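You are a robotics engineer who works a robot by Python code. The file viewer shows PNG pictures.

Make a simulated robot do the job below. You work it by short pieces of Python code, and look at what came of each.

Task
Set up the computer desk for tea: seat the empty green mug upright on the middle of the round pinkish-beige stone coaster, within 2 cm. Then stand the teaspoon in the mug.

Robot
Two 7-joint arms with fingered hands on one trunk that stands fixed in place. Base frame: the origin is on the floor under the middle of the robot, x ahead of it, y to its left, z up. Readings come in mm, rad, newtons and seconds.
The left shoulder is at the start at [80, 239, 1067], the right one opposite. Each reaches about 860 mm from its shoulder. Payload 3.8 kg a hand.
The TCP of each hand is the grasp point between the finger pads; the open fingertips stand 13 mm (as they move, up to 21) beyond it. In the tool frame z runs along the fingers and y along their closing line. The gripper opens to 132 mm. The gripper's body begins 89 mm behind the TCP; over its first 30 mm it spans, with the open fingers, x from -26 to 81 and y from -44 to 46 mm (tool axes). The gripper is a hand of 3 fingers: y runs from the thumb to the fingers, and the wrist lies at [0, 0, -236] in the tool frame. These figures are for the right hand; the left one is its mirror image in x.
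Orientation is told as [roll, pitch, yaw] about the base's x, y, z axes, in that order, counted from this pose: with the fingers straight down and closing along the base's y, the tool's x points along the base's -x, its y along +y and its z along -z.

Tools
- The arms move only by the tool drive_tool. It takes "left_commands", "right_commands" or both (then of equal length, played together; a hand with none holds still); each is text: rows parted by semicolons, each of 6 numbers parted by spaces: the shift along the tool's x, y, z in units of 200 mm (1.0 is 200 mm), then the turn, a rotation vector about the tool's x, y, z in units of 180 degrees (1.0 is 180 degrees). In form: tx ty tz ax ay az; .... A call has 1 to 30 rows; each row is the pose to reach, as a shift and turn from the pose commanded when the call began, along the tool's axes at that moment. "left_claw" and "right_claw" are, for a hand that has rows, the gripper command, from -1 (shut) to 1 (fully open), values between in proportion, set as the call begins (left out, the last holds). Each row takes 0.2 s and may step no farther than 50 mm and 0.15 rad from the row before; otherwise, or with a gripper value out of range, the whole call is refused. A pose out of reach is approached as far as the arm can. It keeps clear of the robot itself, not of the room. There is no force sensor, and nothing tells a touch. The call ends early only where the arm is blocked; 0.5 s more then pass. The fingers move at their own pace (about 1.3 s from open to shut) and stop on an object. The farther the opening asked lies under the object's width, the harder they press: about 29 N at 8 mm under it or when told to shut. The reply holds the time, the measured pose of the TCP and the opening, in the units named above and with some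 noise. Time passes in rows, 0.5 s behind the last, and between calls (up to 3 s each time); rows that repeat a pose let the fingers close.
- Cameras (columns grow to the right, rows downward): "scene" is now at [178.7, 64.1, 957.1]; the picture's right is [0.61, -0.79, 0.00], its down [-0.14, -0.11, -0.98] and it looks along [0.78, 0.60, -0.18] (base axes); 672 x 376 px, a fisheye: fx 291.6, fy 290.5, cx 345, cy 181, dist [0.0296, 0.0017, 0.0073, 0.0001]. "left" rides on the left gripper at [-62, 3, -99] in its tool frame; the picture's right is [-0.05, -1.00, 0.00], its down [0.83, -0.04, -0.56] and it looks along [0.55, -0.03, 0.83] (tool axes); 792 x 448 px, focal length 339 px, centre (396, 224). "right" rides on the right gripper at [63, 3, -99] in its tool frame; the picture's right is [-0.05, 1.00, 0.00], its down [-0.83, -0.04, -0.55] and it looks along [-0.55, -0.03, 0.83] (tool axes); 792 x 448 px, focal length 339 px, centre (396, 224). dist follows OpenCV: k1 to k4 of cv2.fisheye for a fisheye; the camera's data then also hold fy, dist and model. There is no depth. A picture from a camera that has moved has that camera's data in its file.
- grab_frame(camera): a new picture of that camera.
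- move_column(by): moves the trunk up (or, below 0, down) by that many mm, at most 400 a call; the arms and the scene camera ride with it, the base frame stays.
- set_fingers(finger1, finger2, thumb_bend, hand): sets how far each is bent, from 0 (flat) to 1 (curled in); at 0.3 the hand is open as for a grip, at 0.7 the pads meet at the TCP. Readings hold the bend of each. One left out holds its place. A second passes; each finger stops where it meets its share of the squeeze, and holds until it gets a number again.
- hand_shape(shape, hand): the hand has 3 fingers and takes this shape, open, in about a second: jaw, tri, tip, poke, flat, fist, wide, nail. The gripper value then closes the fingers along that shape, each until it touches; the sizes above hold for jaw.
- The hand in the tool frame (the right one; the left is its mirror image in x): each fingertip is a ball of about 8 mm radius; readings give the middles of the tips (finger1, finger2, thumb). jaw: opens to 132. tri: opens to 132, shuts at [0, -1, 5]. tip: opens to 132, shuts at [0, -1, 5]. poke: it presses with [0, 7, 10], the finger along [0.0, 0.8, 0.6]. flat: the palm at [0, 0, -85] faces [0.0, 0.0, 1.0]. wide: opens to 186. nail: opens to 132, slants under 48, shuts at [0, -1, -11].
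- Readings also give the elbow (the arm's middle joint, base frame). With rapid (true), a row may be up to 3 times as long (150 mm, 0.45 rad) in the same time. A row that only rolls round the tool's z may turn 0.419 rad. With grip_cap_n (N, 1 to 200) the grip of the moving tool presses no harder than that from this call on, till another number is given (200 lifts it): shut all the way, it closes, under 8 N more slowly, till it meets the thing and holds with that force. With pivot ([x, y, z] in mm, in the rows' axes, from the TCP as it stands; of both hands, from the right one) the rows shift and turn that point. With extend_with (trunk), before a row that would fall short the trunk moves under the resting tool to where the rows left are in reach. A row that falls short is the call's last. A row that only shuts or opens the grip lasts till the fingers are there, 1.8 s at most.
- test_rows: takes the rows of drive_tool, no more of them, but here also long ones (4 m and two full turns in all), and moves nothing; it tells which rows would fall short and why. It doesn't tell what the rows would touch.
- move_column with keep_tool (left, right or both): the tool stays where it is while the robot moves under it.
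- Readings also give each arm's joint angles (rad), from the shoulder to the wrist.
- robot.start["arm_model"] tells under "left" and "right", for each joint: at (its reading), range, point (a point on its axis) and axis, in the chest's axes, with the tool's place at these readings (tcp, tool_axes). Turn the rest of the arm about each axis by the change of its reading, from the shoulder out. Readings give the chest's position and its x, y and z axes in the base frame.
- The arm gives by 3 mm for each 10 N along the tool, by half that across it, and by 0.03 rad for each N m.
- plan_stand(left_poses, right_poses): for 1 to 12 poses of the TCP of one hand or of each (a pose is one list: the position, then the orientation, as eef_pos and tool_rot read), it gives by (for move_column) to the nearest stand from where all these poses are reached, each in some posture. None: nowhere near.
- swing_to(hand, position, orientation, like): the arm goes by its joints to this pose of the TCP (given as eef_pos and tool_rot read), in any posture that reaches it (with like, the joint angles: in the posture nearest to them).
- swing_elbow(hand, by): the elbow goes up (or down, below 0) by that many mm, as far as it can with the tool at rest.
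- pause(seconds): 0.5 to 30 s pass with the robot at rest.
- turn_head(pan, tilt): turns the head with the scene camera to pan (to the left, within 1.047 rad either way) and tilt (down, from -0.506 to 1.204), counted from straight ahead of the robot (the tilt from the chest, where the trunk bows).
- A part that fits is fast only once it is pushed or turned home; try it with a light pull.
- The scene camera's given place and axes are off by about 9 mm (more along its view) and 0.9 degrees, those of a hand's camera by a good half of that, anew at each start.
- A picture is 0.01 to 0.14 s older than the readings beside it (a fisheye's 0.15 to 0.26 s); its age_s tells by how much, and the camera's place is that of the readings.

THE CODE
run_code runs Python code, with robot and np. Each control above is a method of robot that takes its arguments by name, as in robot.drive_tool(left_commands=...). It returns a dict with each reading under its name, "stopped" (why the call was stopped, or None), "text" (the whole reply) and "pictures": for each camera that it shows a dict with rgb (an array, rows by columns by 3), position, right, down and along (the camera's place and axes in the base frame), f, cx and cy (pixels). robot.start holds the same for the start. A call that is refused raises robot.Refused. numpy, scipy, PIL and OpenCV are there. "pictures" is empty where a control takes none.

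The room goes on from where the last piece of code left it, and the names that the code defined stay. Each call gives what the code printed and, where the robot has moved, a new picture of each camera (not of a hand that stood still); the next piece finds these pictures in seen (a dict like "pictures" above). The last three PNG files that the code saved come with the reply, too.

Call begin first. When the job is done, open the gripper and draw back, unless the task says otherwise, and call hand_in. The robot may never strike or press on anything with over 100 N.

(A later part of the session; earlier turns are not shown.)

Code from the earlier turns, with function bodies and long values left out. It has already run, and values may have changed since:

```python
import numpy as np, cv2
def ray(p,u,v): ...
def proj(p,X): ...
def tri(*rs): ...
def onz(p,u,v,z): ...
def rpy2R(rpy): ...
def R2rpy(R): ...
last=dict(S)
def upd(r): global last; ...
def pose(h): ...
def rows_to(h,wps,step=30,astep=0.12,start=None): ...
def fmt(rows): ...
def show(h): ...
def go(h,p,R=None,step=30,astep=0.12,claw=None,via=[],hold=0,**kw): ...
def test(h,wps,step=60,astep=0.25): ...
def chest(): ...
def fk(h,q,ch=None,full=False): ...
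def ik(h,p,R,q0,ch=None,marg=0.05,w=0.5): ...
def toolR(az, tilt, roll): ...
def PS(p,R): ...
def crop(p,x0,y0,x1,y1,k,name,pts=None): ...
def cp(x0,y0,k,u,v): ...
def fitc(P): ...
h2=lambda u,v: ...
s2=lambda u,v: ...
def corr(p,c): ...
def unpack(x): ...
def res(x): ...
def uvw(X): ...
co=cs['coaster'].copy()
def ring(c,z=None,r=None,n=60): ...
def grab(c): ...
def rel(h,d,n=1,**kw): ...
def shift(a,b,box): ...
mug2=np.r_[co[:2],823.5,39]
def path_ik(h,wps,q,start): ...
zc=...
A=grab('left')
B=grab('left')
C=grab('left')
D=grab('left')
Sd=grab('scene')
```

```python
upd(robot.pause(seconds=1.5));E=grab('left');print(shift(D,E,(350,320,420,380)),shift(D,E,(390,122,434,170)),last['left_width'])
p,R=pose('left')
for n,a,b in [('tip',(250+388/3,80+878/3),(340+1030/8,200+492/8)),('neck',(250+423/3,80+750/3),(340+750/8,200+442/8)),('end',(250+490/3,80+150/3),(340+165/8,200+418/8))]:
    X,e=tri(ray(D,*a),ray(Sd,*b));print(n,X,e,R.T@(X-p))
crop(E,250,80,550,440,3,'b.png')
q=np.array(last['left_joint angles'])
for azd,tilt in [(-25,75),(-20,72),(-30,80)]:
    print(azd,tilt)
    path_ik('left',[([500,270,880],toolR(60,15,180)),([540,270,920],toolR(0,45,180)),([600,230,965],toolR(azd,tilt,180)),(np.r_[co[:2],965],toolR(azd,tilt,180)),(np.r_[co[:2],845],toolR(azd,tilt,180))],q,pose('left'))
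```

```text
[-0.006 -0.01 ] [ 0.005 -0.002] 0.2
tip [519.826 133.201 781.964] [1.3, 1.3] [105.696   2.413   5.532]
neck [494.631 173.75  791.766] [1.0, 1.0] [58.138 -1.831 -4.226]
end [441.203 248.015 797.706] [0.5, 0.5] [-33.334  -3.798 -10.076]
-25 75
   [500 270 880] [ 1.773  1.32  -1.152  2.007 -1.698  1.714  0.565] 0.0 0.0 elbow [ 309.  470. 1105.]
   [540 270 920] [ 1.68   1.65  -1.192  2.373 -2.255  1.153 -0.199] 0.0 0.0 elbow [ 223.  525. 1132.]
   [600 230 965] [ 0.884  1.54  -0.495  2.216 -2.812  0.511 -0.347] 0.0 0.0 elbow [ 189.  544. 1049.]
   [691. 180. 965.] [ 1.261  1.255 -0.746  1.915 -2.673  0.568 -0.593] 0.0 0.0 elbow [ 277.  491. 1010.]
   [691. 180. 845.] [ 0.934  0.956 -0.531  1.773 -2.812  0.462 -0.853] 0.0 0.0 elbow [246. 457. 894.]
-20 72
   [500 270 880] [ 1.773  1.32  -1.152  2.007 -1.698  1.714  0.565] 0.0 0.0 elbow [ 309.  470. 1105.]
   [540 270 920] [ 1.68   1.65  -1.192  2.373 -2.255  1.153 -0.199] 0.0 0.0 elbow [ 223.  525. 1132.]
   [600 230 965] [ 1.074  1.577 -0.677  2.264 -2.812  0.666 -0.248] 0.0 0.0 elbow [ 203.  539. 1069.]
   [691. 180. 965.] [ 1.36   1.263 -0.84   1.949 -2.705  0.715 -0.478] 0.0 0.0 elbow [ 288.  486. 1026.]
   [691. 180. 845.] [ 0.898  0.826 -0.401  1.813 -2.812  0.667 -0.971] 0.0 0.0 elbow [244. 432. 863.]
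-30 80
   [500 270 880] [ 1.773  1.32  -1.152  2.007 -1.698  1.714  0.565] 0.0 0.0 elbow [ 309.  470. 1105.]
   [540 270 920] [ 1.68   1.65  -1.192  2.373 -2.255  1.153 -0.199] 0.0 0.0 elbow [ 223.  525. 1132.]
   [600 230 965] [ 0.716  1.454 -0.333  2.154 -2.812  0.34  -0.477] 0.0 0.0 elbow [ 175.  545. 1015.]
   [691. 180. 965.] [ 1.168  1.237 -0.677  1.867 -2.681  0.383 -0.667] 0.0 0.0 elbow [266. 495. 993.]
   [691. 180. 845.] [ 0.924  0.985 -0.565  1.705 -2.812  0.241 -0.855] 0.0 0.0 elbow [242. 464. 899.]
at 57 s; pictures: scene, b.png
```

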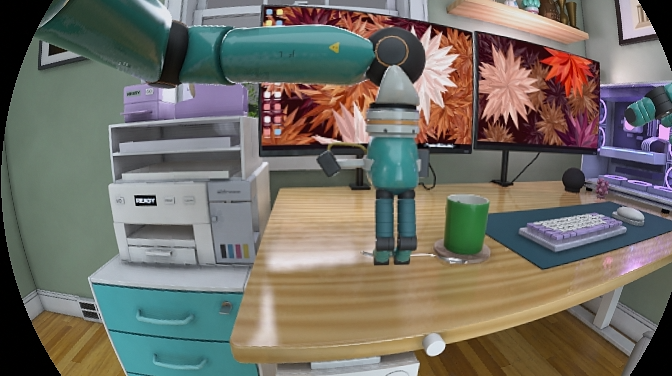

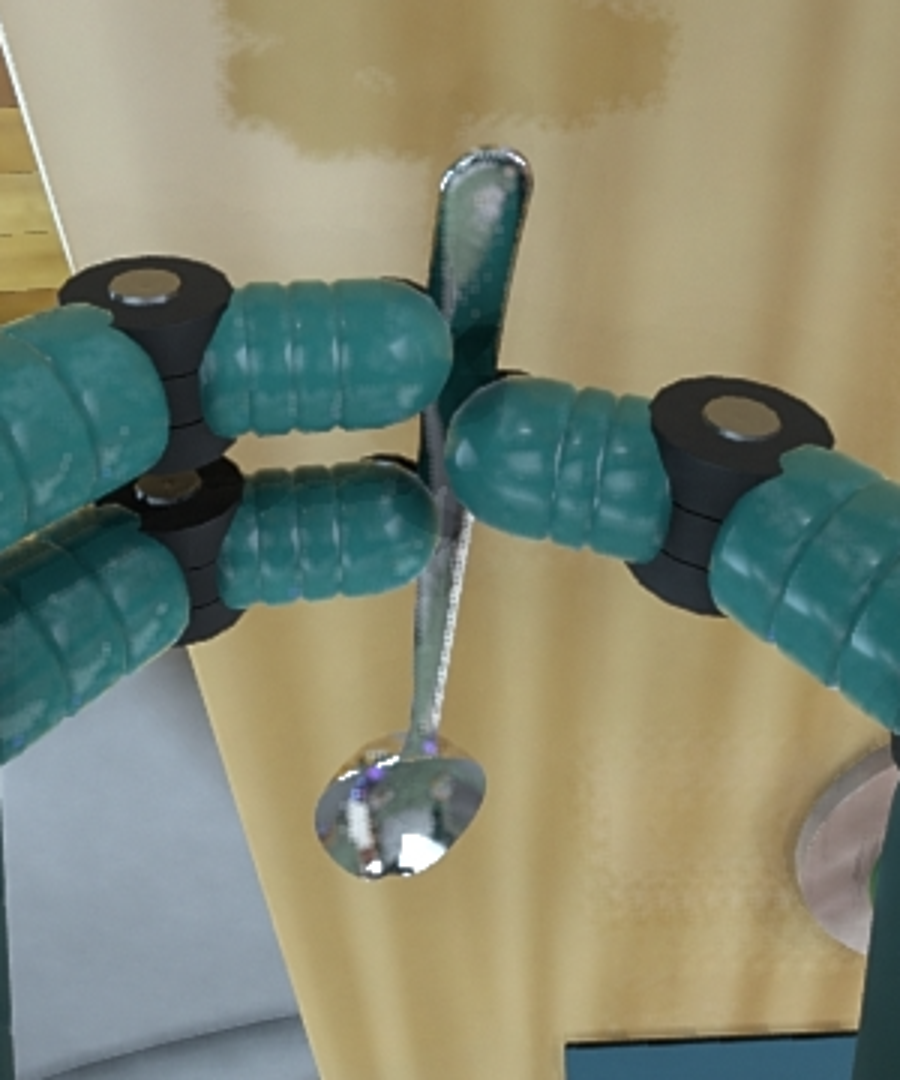

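```python
tipT=np.array([105.7,2.4,5.5])
Rd=toolR(-25,68,180)
w1=([515,275,850],toolR(60,15,180));w2=([560,275,890],toolR(5,42,180));w3=([600,245,940],Rd)
t=test('left',[w1,w2,w3,([700,176,960],Rd),([715,168,842],Rd)])
r=go('left',*w2,via=[w1],astep=0.085,step=15)
F=grab('left');print(shift(E,F,(390,122,434,170)))
```

```text
every row is in reach
left fingertips at the last pose, as now bent (base frame): [[713.0, 177.0, 857.0], [705.0, 181.0, 835.0], [701.0, 164.0, 846.0]]
left pos [560.9, 275.8, 888.5] rot [0.001, -0.737, 0.089] w 0.1 q [1.649, 1.541, -1.222, 2.267, -2.288, 1.208, -0.148] elbow [245.8, 512.4, 1115.7] chest [41.2, -0.2, 1077.3] stopped None
[-1.451  3.598]
at 63 s; pictures: scene, left
```

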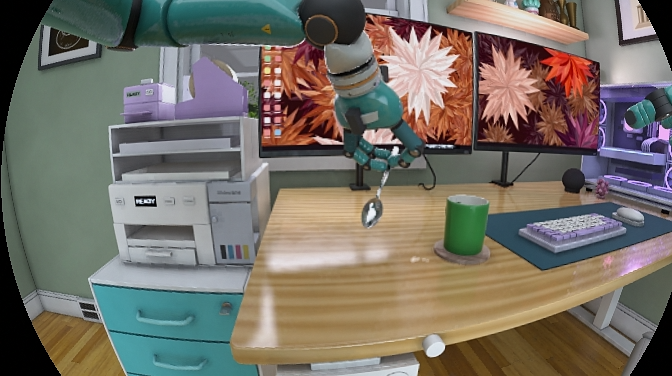

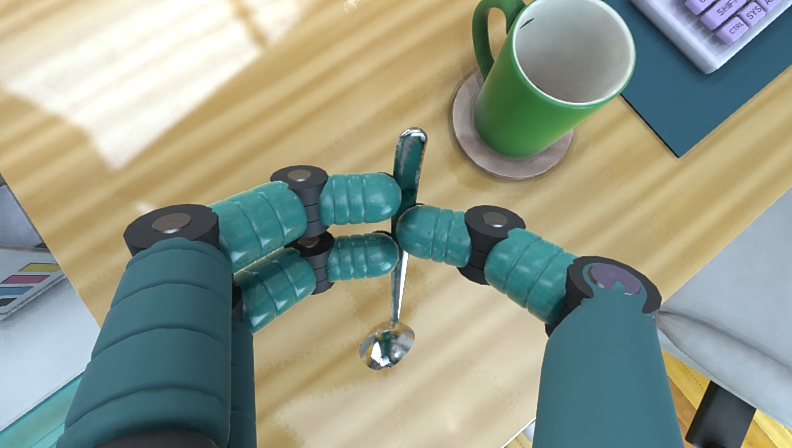

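```python
dh=np.array([np.cos(np.radians(-25)),np.sin(np.radians(-25)),0])
tip_t=np.r_[co[:2],850]-dh*5
r=go('left',tip_t-Rd@tipT,Rd,via=[([610,245,950],Rd)],astep=0.08,step=15,hold=1)
F=grab('left');Sf=grab('scene');Rf=grab('right');p,R=pose('left')
crop(F,250,80,550,440,3,'a.png',np.r_[ring(mug2),[p+R@tipT]])
crop(Sf,410,100,540,270,6,'b.png',np.r_[ring(mug2,n=20),[p+R@tipT]])
crop(Rf,330,0,530,150,6,'c.png',np.r_[ring(mug2,n=20),[p+R@tipT]])
```

```text
left pos [715.6, 163.4, 952.3] rot [-0.004, -1.185, -0.431] w 0.1 q [1.635, 1.279, -1.173, 1.801, -2.552, 0.539, -0.497] elbow [313.5, 469.2, 1068.0] chest [41.3, 0.2, 1072.1] stopped None
at 67 s; pictures: scene, left, a.png, b.png, c.png
```

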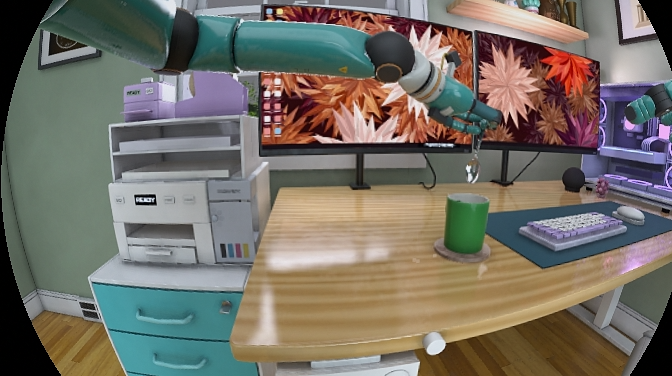

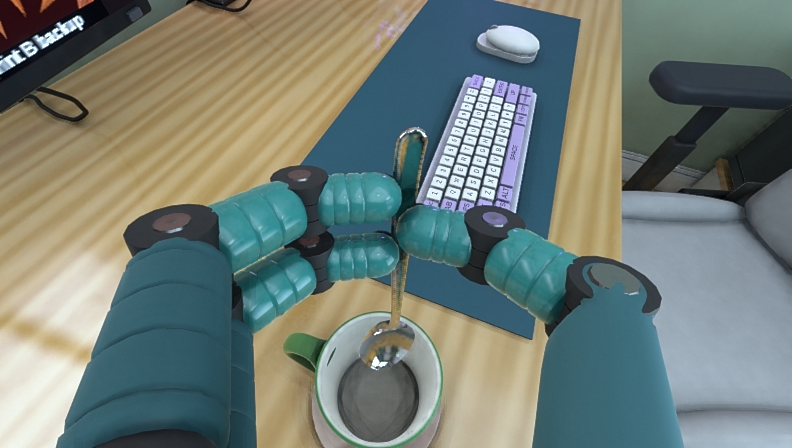

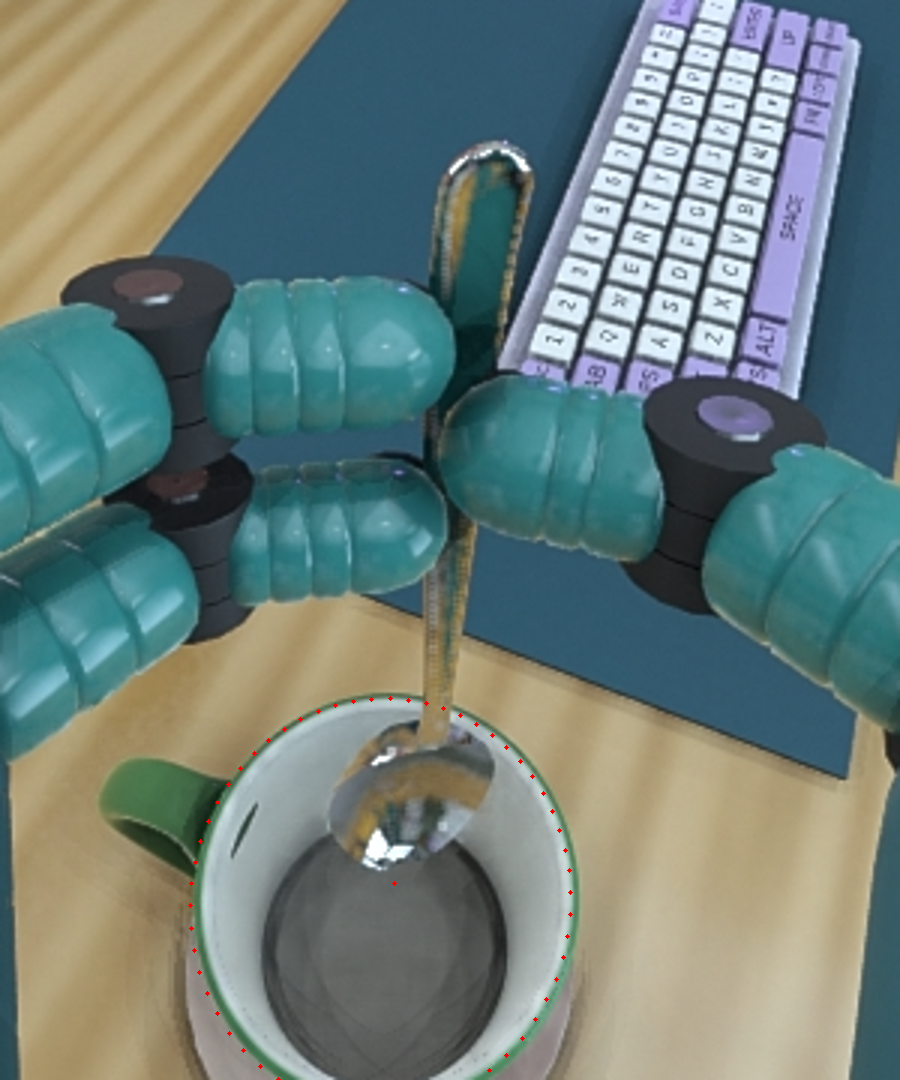

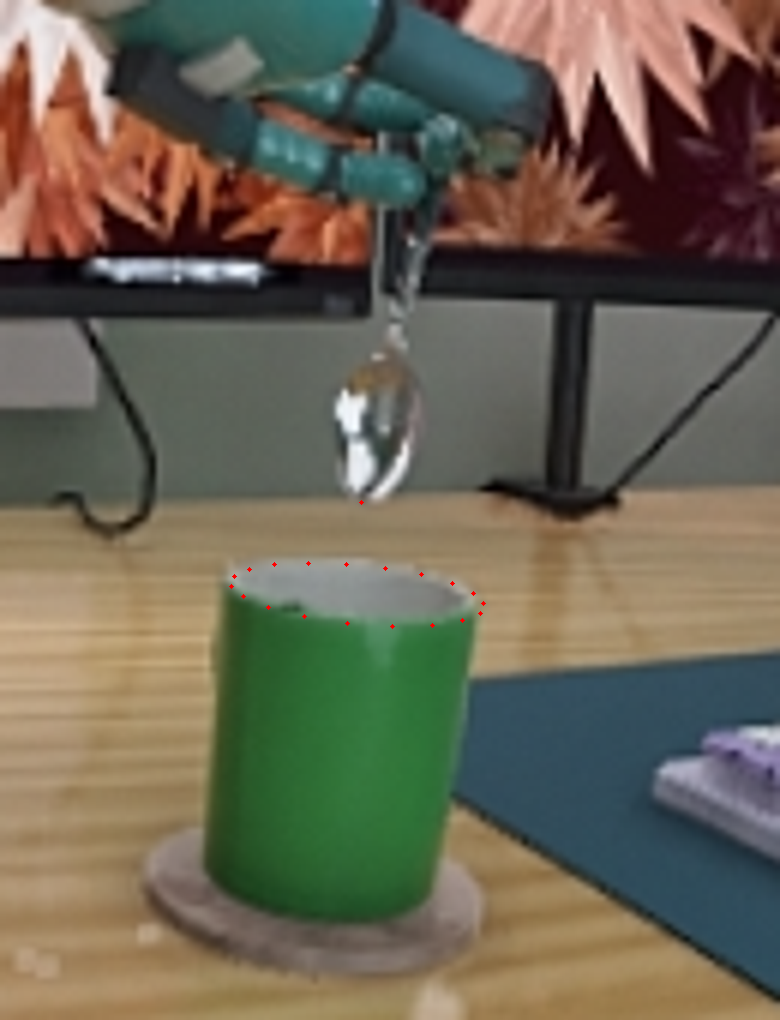

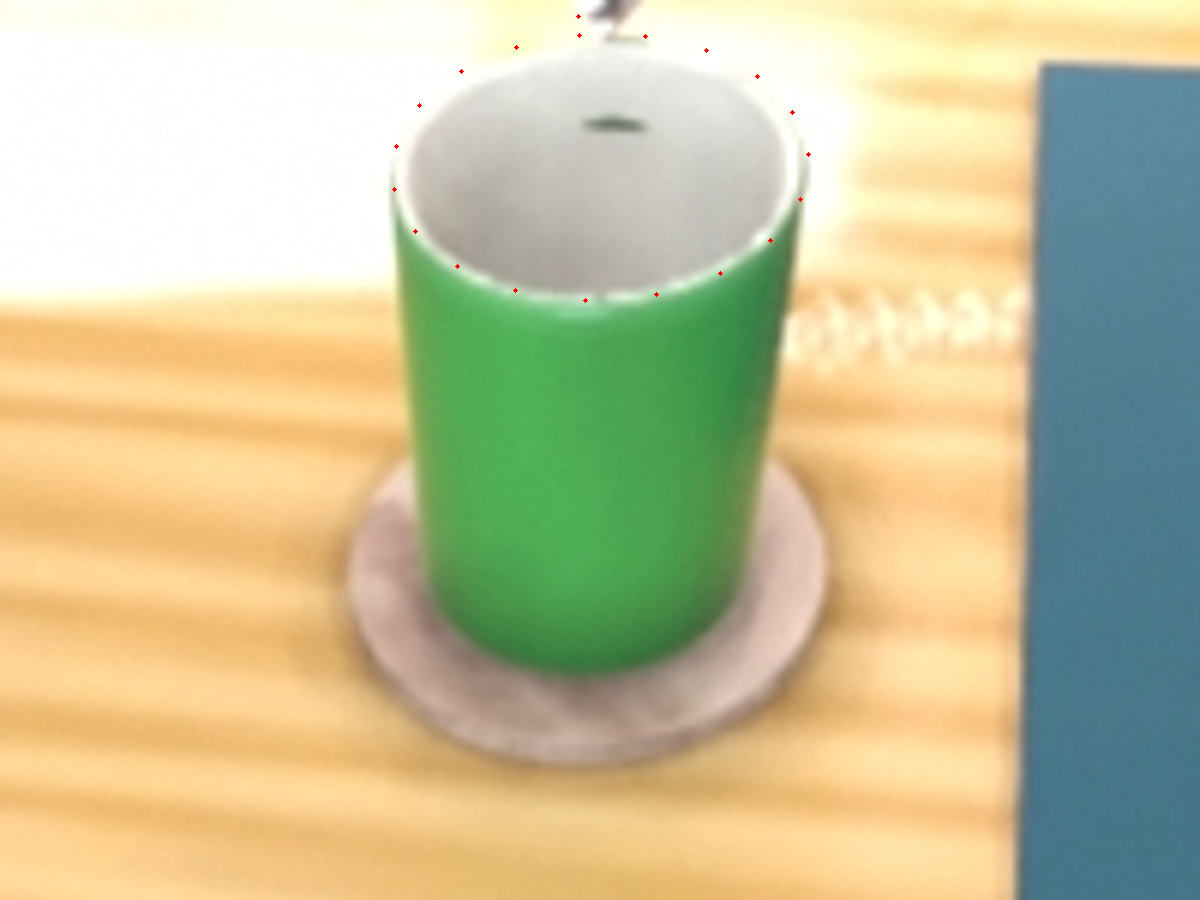

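```python
tipT=np.array([105.5,1.5,9.0])
tip_t=np.r_[co[:2],750]-dh*10
r=go('left',tip_t-Rd@tipT,Rd,step=10,hold=1)
F=grab('left');Sf=grab('scene');Rf=grab('right');p,R=pose('left')
print([p+R@np.array(t) for t in last['left_fingertips']])
crop(F,200,60,600,448,3,'a.png',np.r_[ring(mug2),[p+R@tipT]])
crop(Sf,410,140,540,280,7,'b.png')
crop(Rf,330,0,530,150,6,'c.png')
```

```text
left pos [709.8, 170.1, 850.7] rot [-0.005, -1.185, -0.429] w 0.1 q [1.274, 1.129, -0.941, 1.726, -2.779, 0.49, -0.55] elbow [295.3, 468.3, 975.6] chest [40.9, -0.4, 1074.0] stopped None
[array([707.335, 178.106, 866.131]), array([698.867, 181.759, 843.432]), array([695.902, 166.848, 855.716])]
at 70 s; pictures: scene, left, a.png, b.png, c.png
```

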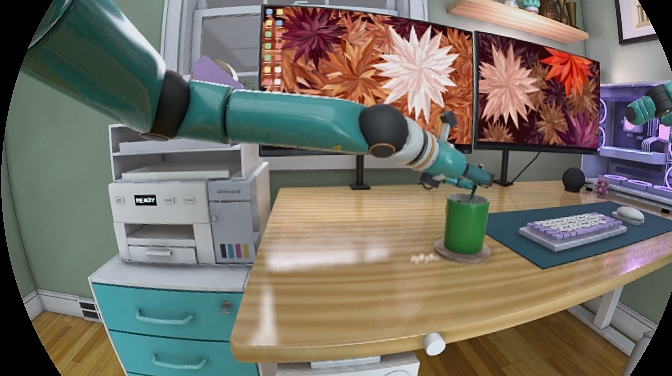

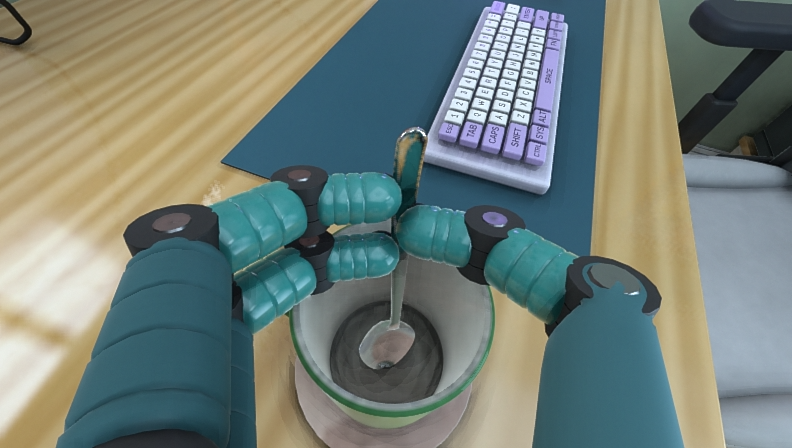

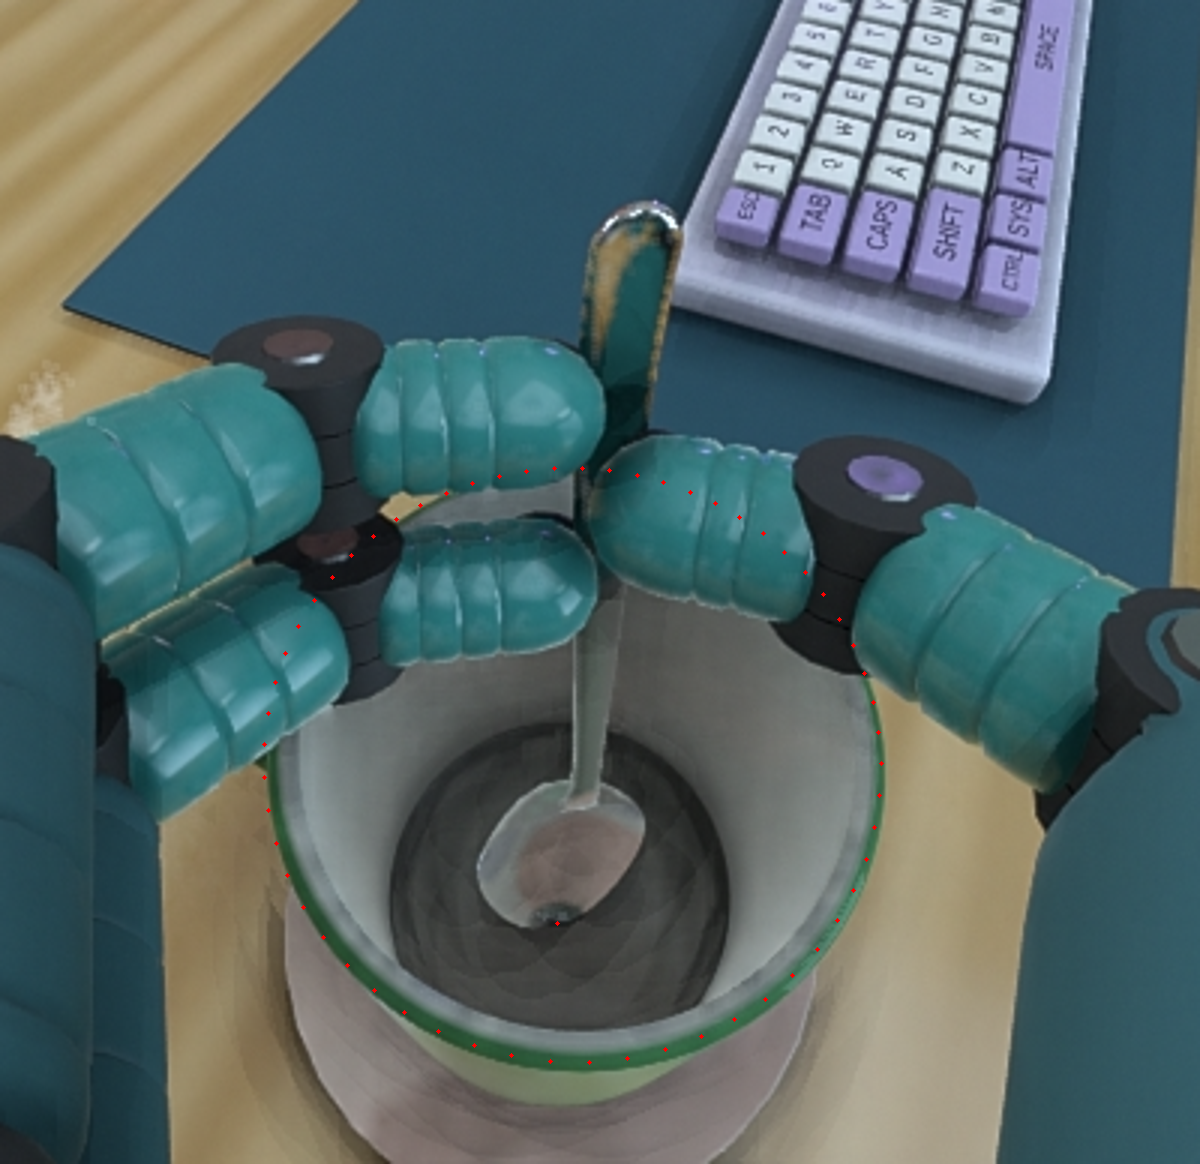

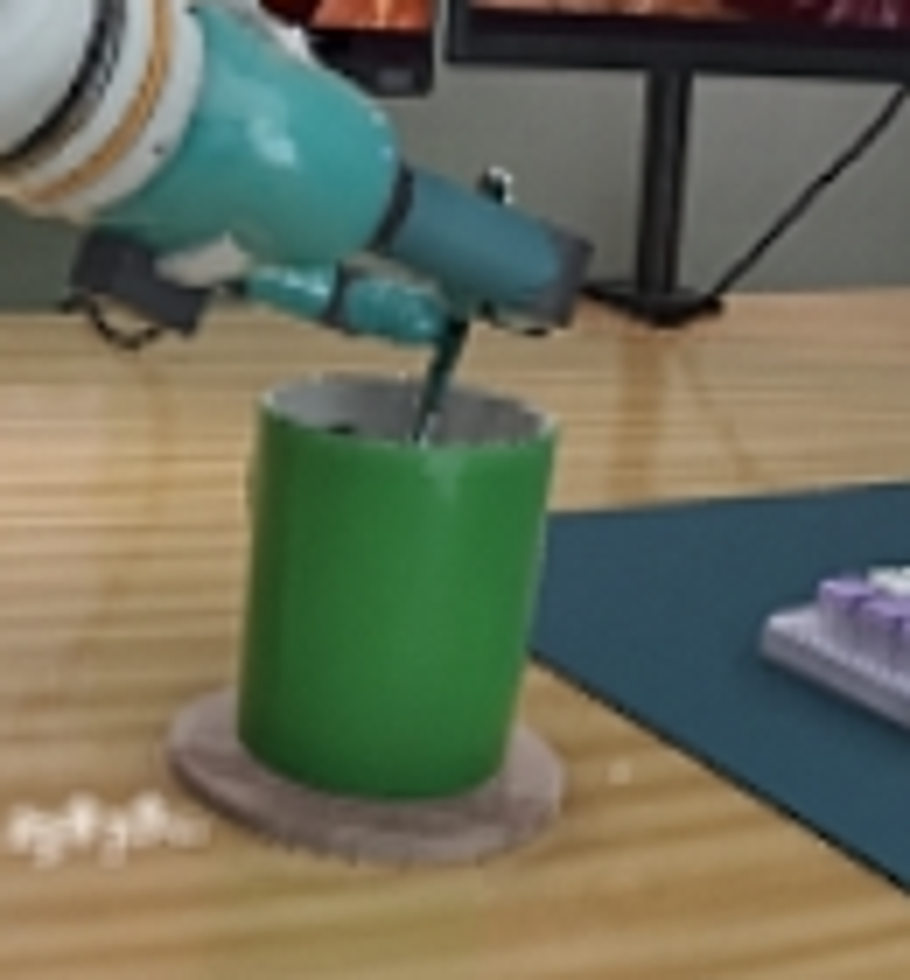

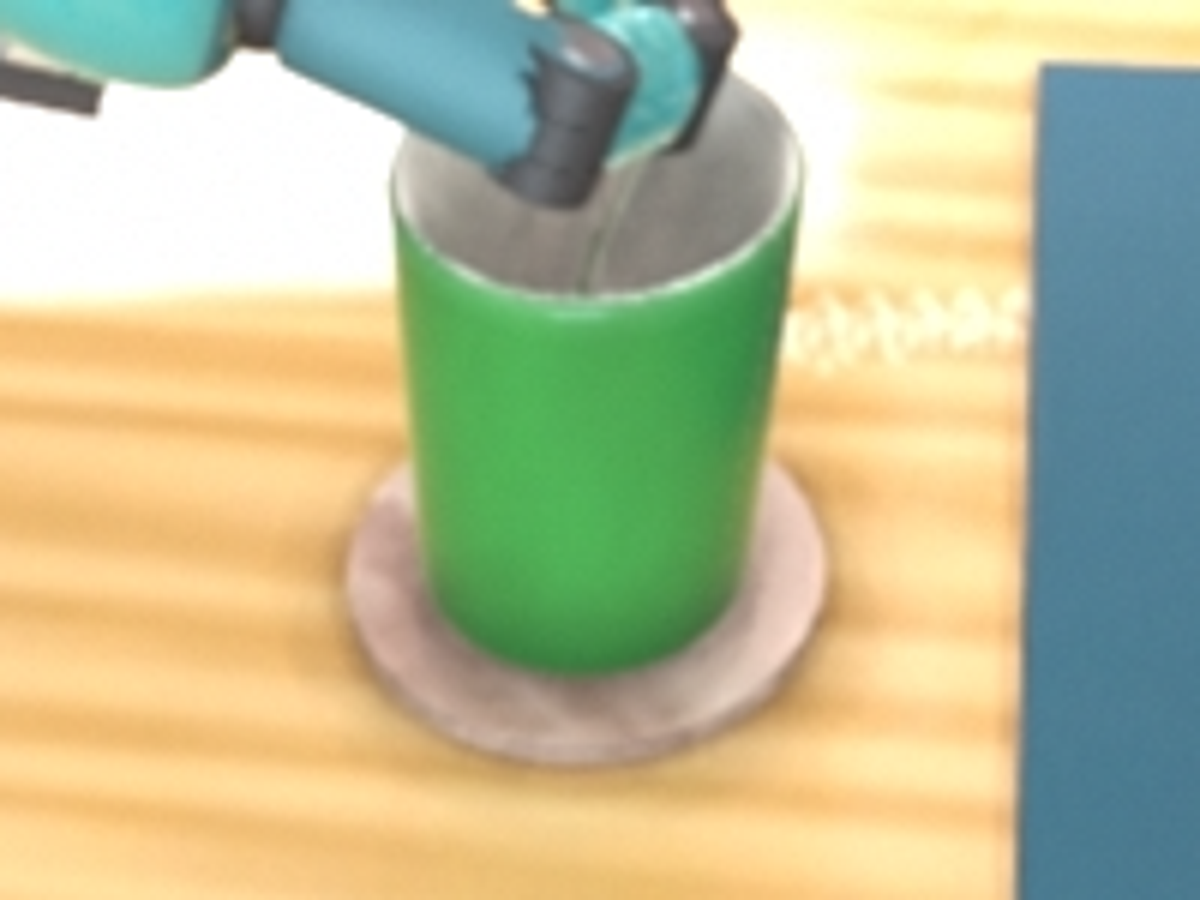

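```python
rel('left',np.array([0,0,-9.5])+dh*2,n=3);show('left')
upd(robot.pause(seconds=0.5));G=grab('left');print(shift(F,G,(365,325,410,365)))
crop(grab('scene'),410,140,540,280,7,'a.png')
upd(robot.drive_tool(left_commands='0 0 0 0 0 0',left_claw=-0.66));upd(robot.pause(seconds=1.5));show('left')
crop(grab('left'),200,60,600,448,3,'b.png')
crop(grab('scene'),410,140,540,280,7,'c.png')
```

```text
left pos [711.5, 170.1, 839.5] rot [-0.005, -1.185, -0.429] w 0.1 q [1.21, 1.077, -0.855, 1.7, -2.747, 0.496, -0.654] elbow [289.7, 460.5, 956.9] chest [41.0, -0.4, 1073.6] stopped None
[-0.325  0.441]
left pos [711.5, 169.9, 839.6] rot [-0.004, -1.185, -0.431] w 21.6 q [1.21, 1.077, -0.855, 1.7, -2.749, 0.496, -0.653] elbow [289.7, 460.5, 956.9] chest [41.0, -0.5, 1073.6] stopped None
at 74 s; pictures: scene, left, a.png, b.png, c.png
```

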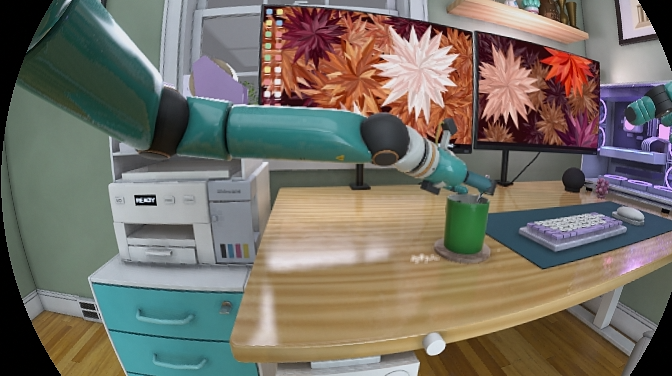

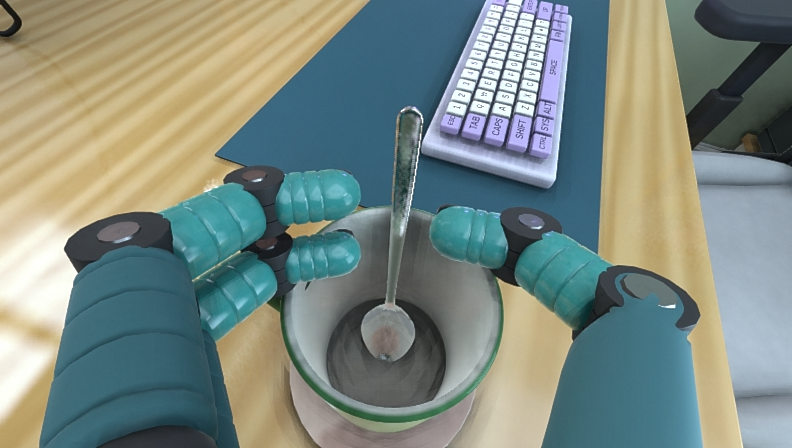

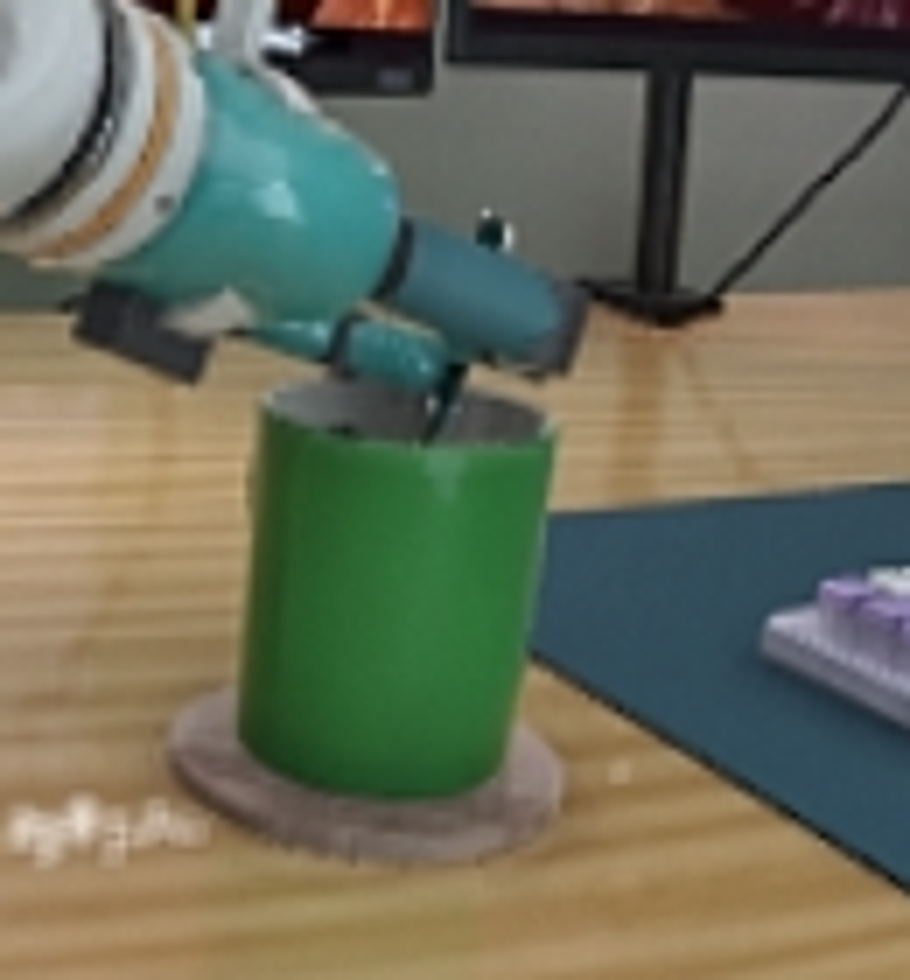

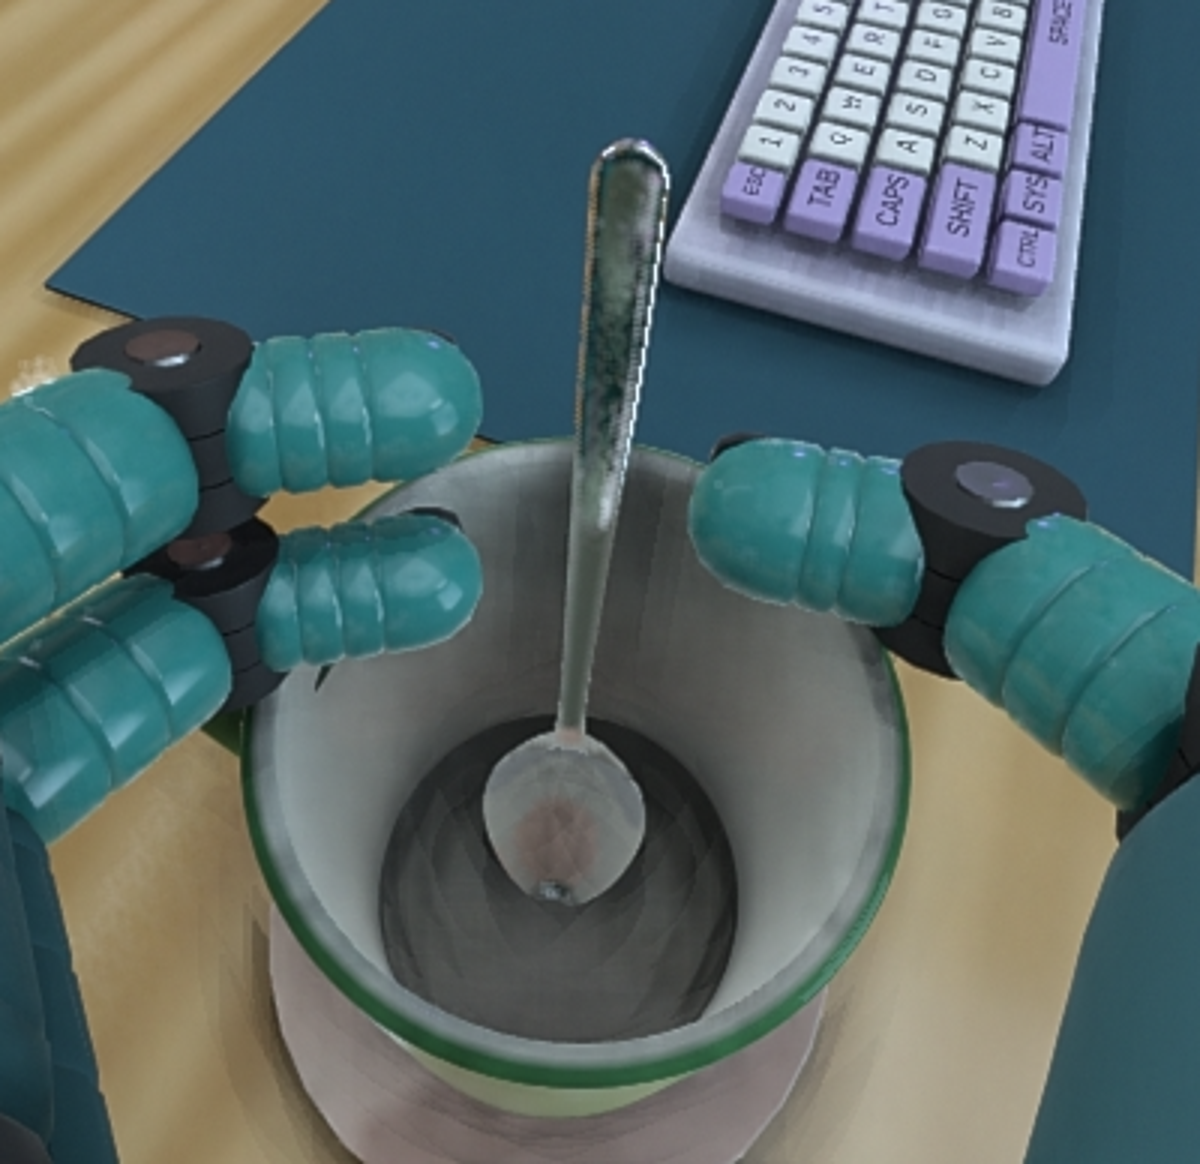

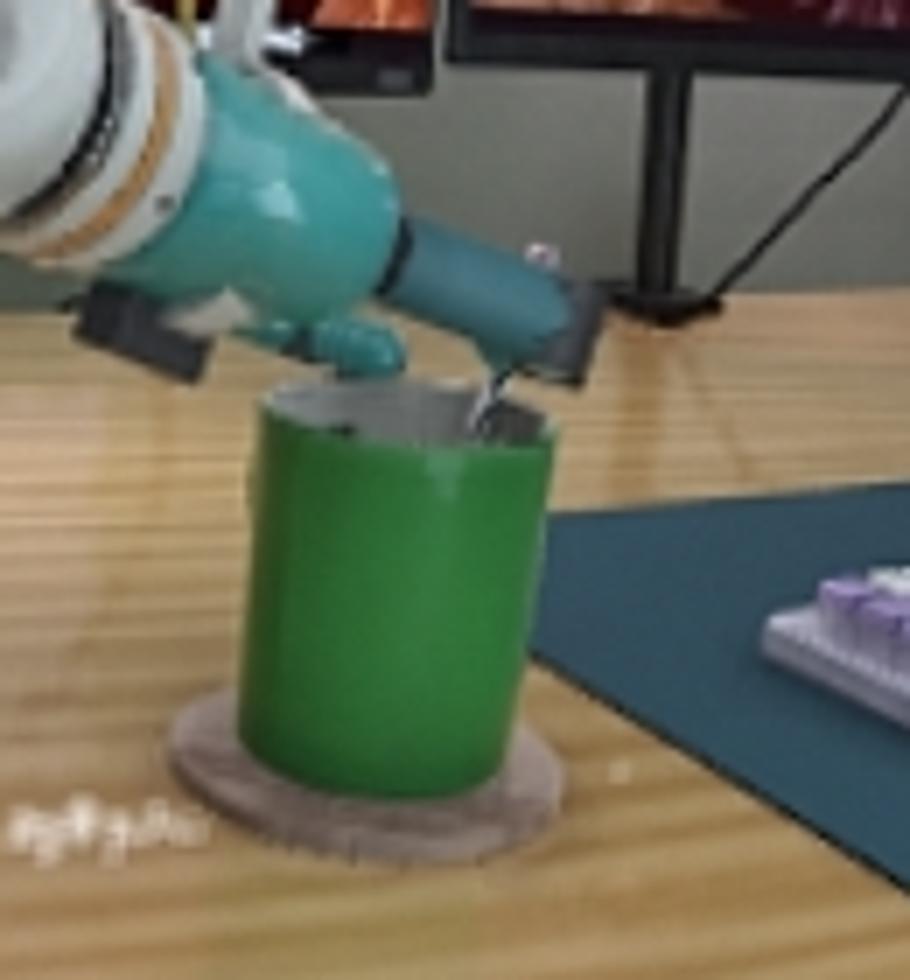

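```python
p,R=pose('left')
r=go('left',p-R[:,2]*80+[0,0,40],R,via=[(p-R[:,2]*15+[0,0,10],R)],step=12)
r=go('left',[560,230,950],toolR(-15,50,180),claw=1.0,step=20)
upd(robot.pause(seconds=3))
F=grab('left');Sf=grab('scene');Rf=grab('right')
c=proj(F,np.r_[co[:2],780])[0].astype(int)
crop(F,max(0,c[0]-110),max(0,c[1]-110),c[0]+110,c[1]+90,5,'a.png',np.r_[ring(mug2,n=24),ring(co,n=24)])
crop(Sf,410,150,540,280,7,'b.png')
crop(Rf,330,0,530,150,6,'c.png',ring(co,n=24))
```

```text
left pos [644.3, 200.2, 910.4] rot [-0.005, -1.185, -0.429] w 21.6 q [1.087, 1.319, -0.677, 2.039, -2.625, 0.618, -0.632] elbow [241.6, 509.3, 1001.4] chest [40.9, -0.5, 1074.1] stopped None
left pos [560.0, 232.1, 949.6] rot [0.0, -0.877, -0.265] w 131.2 q [1.271, 1.56, -0.654, 2.307, -2.183, 1.058, -0.562] elbow [221.3, 527.8, 1085.7] chest [41.1, -0.5, 1074.0] stopped None
at 81 s; pictures: scene, left, a.png, b.png, c.png
```

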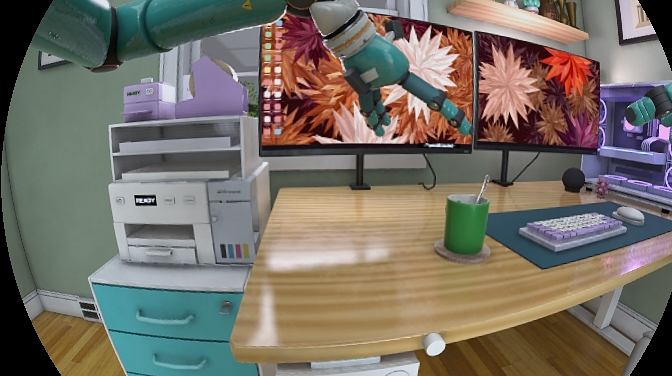

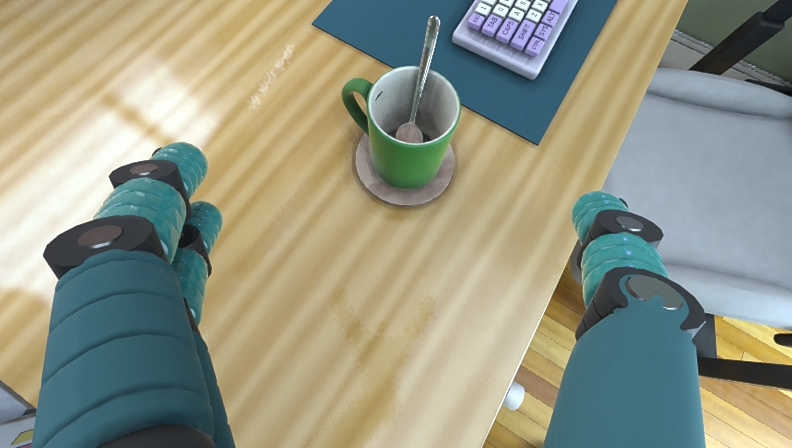

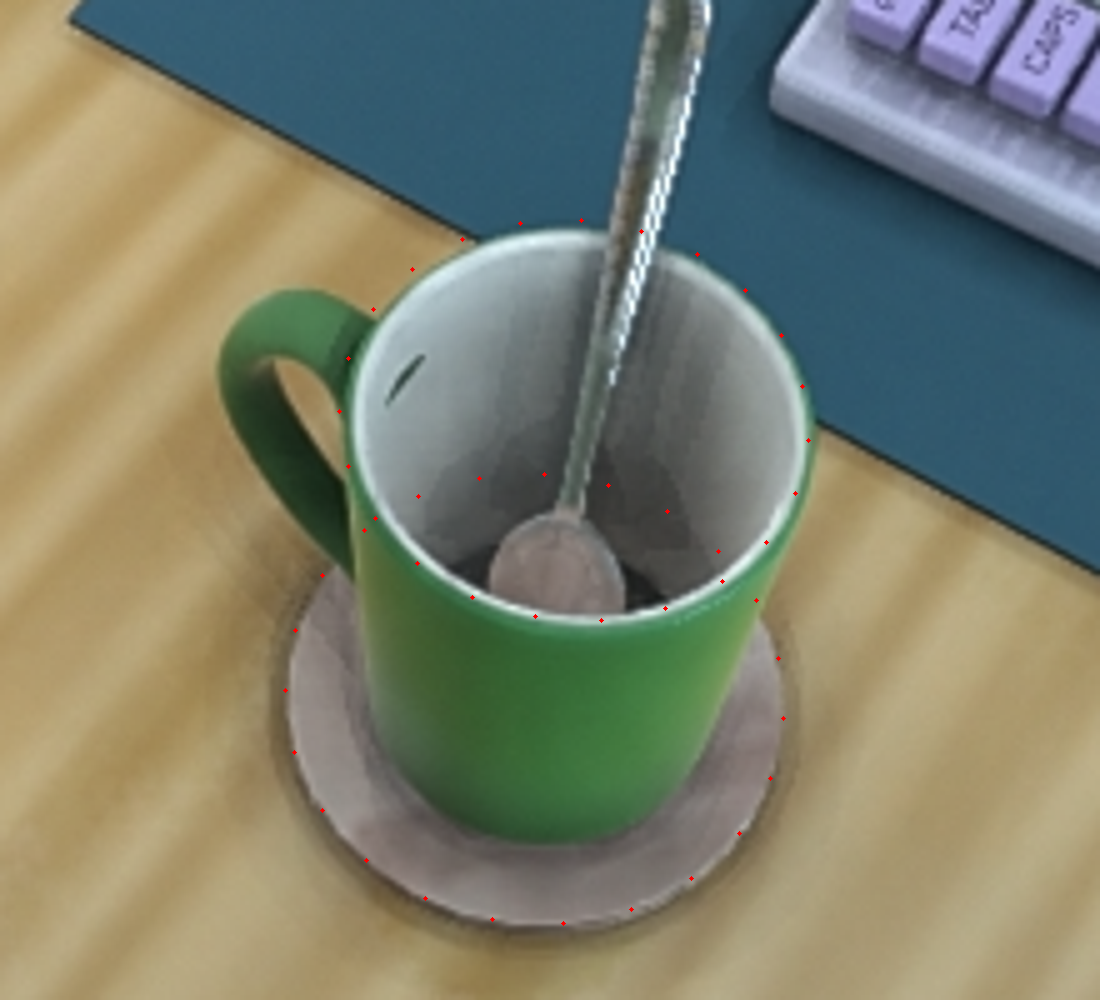

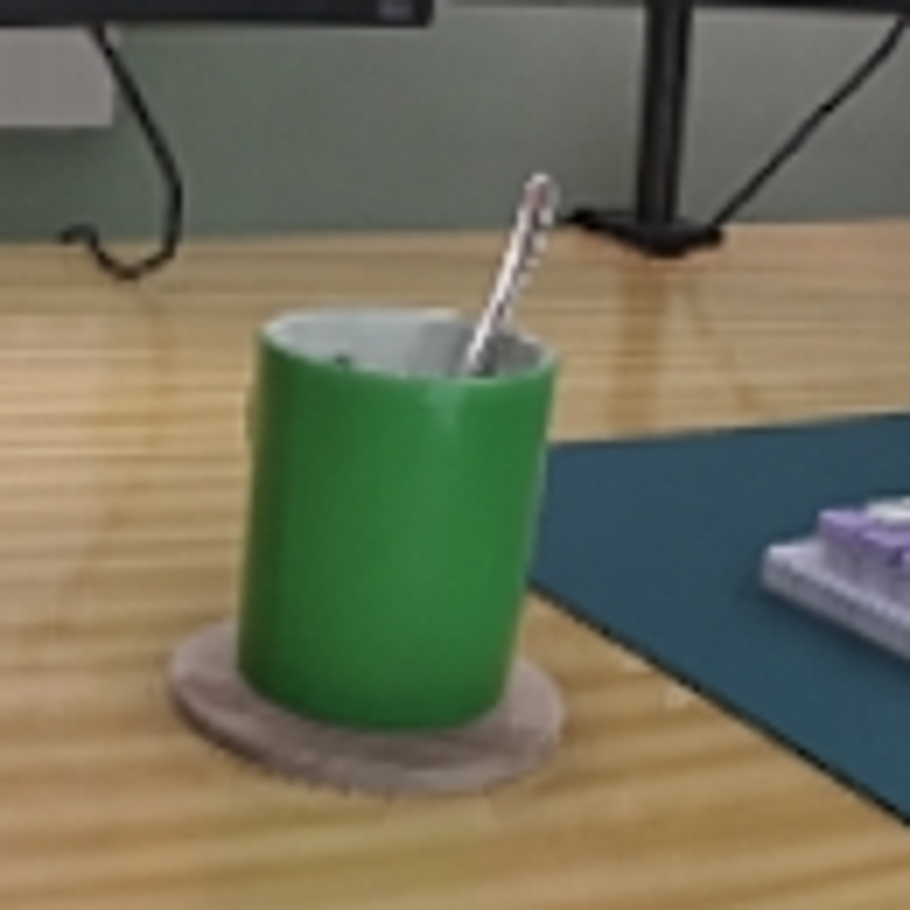

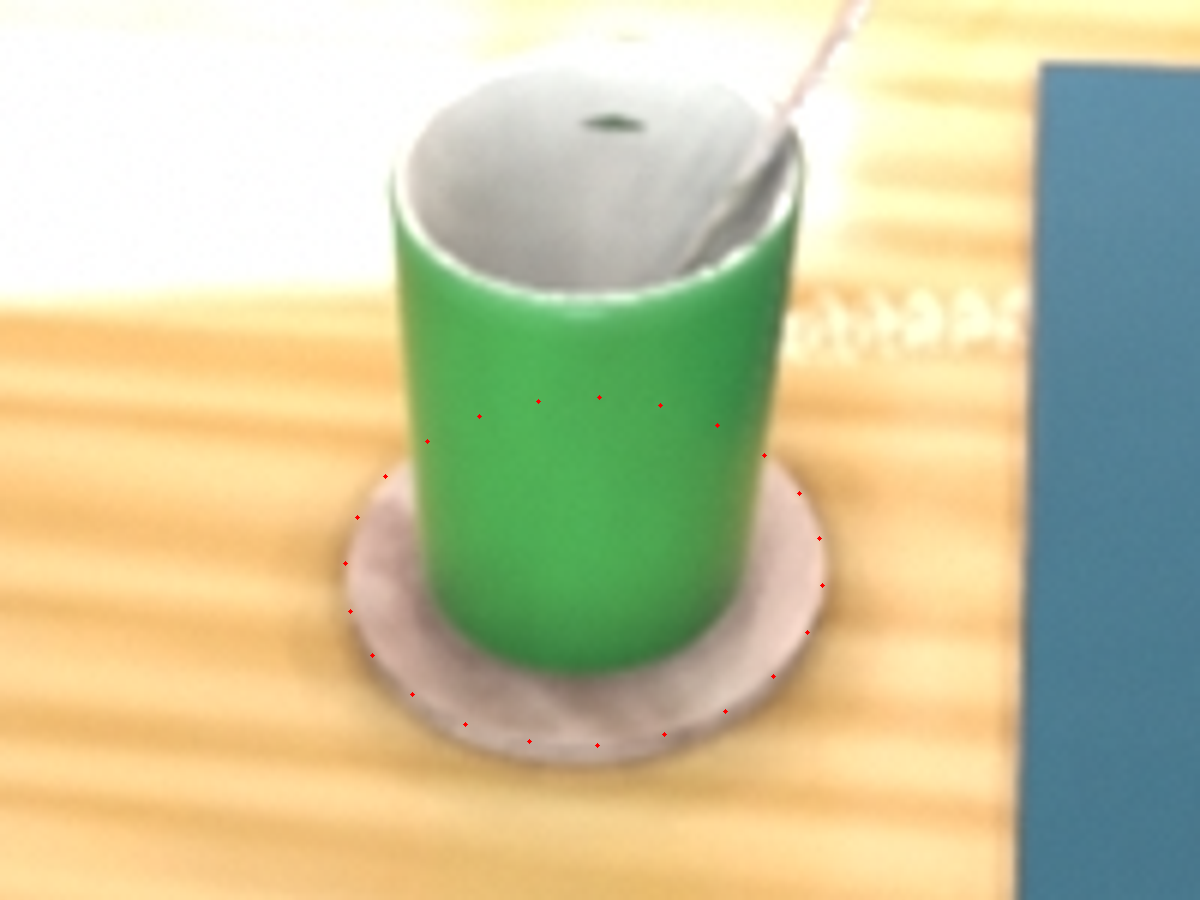

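Request:
hand_in()

```text
Handed in.
```

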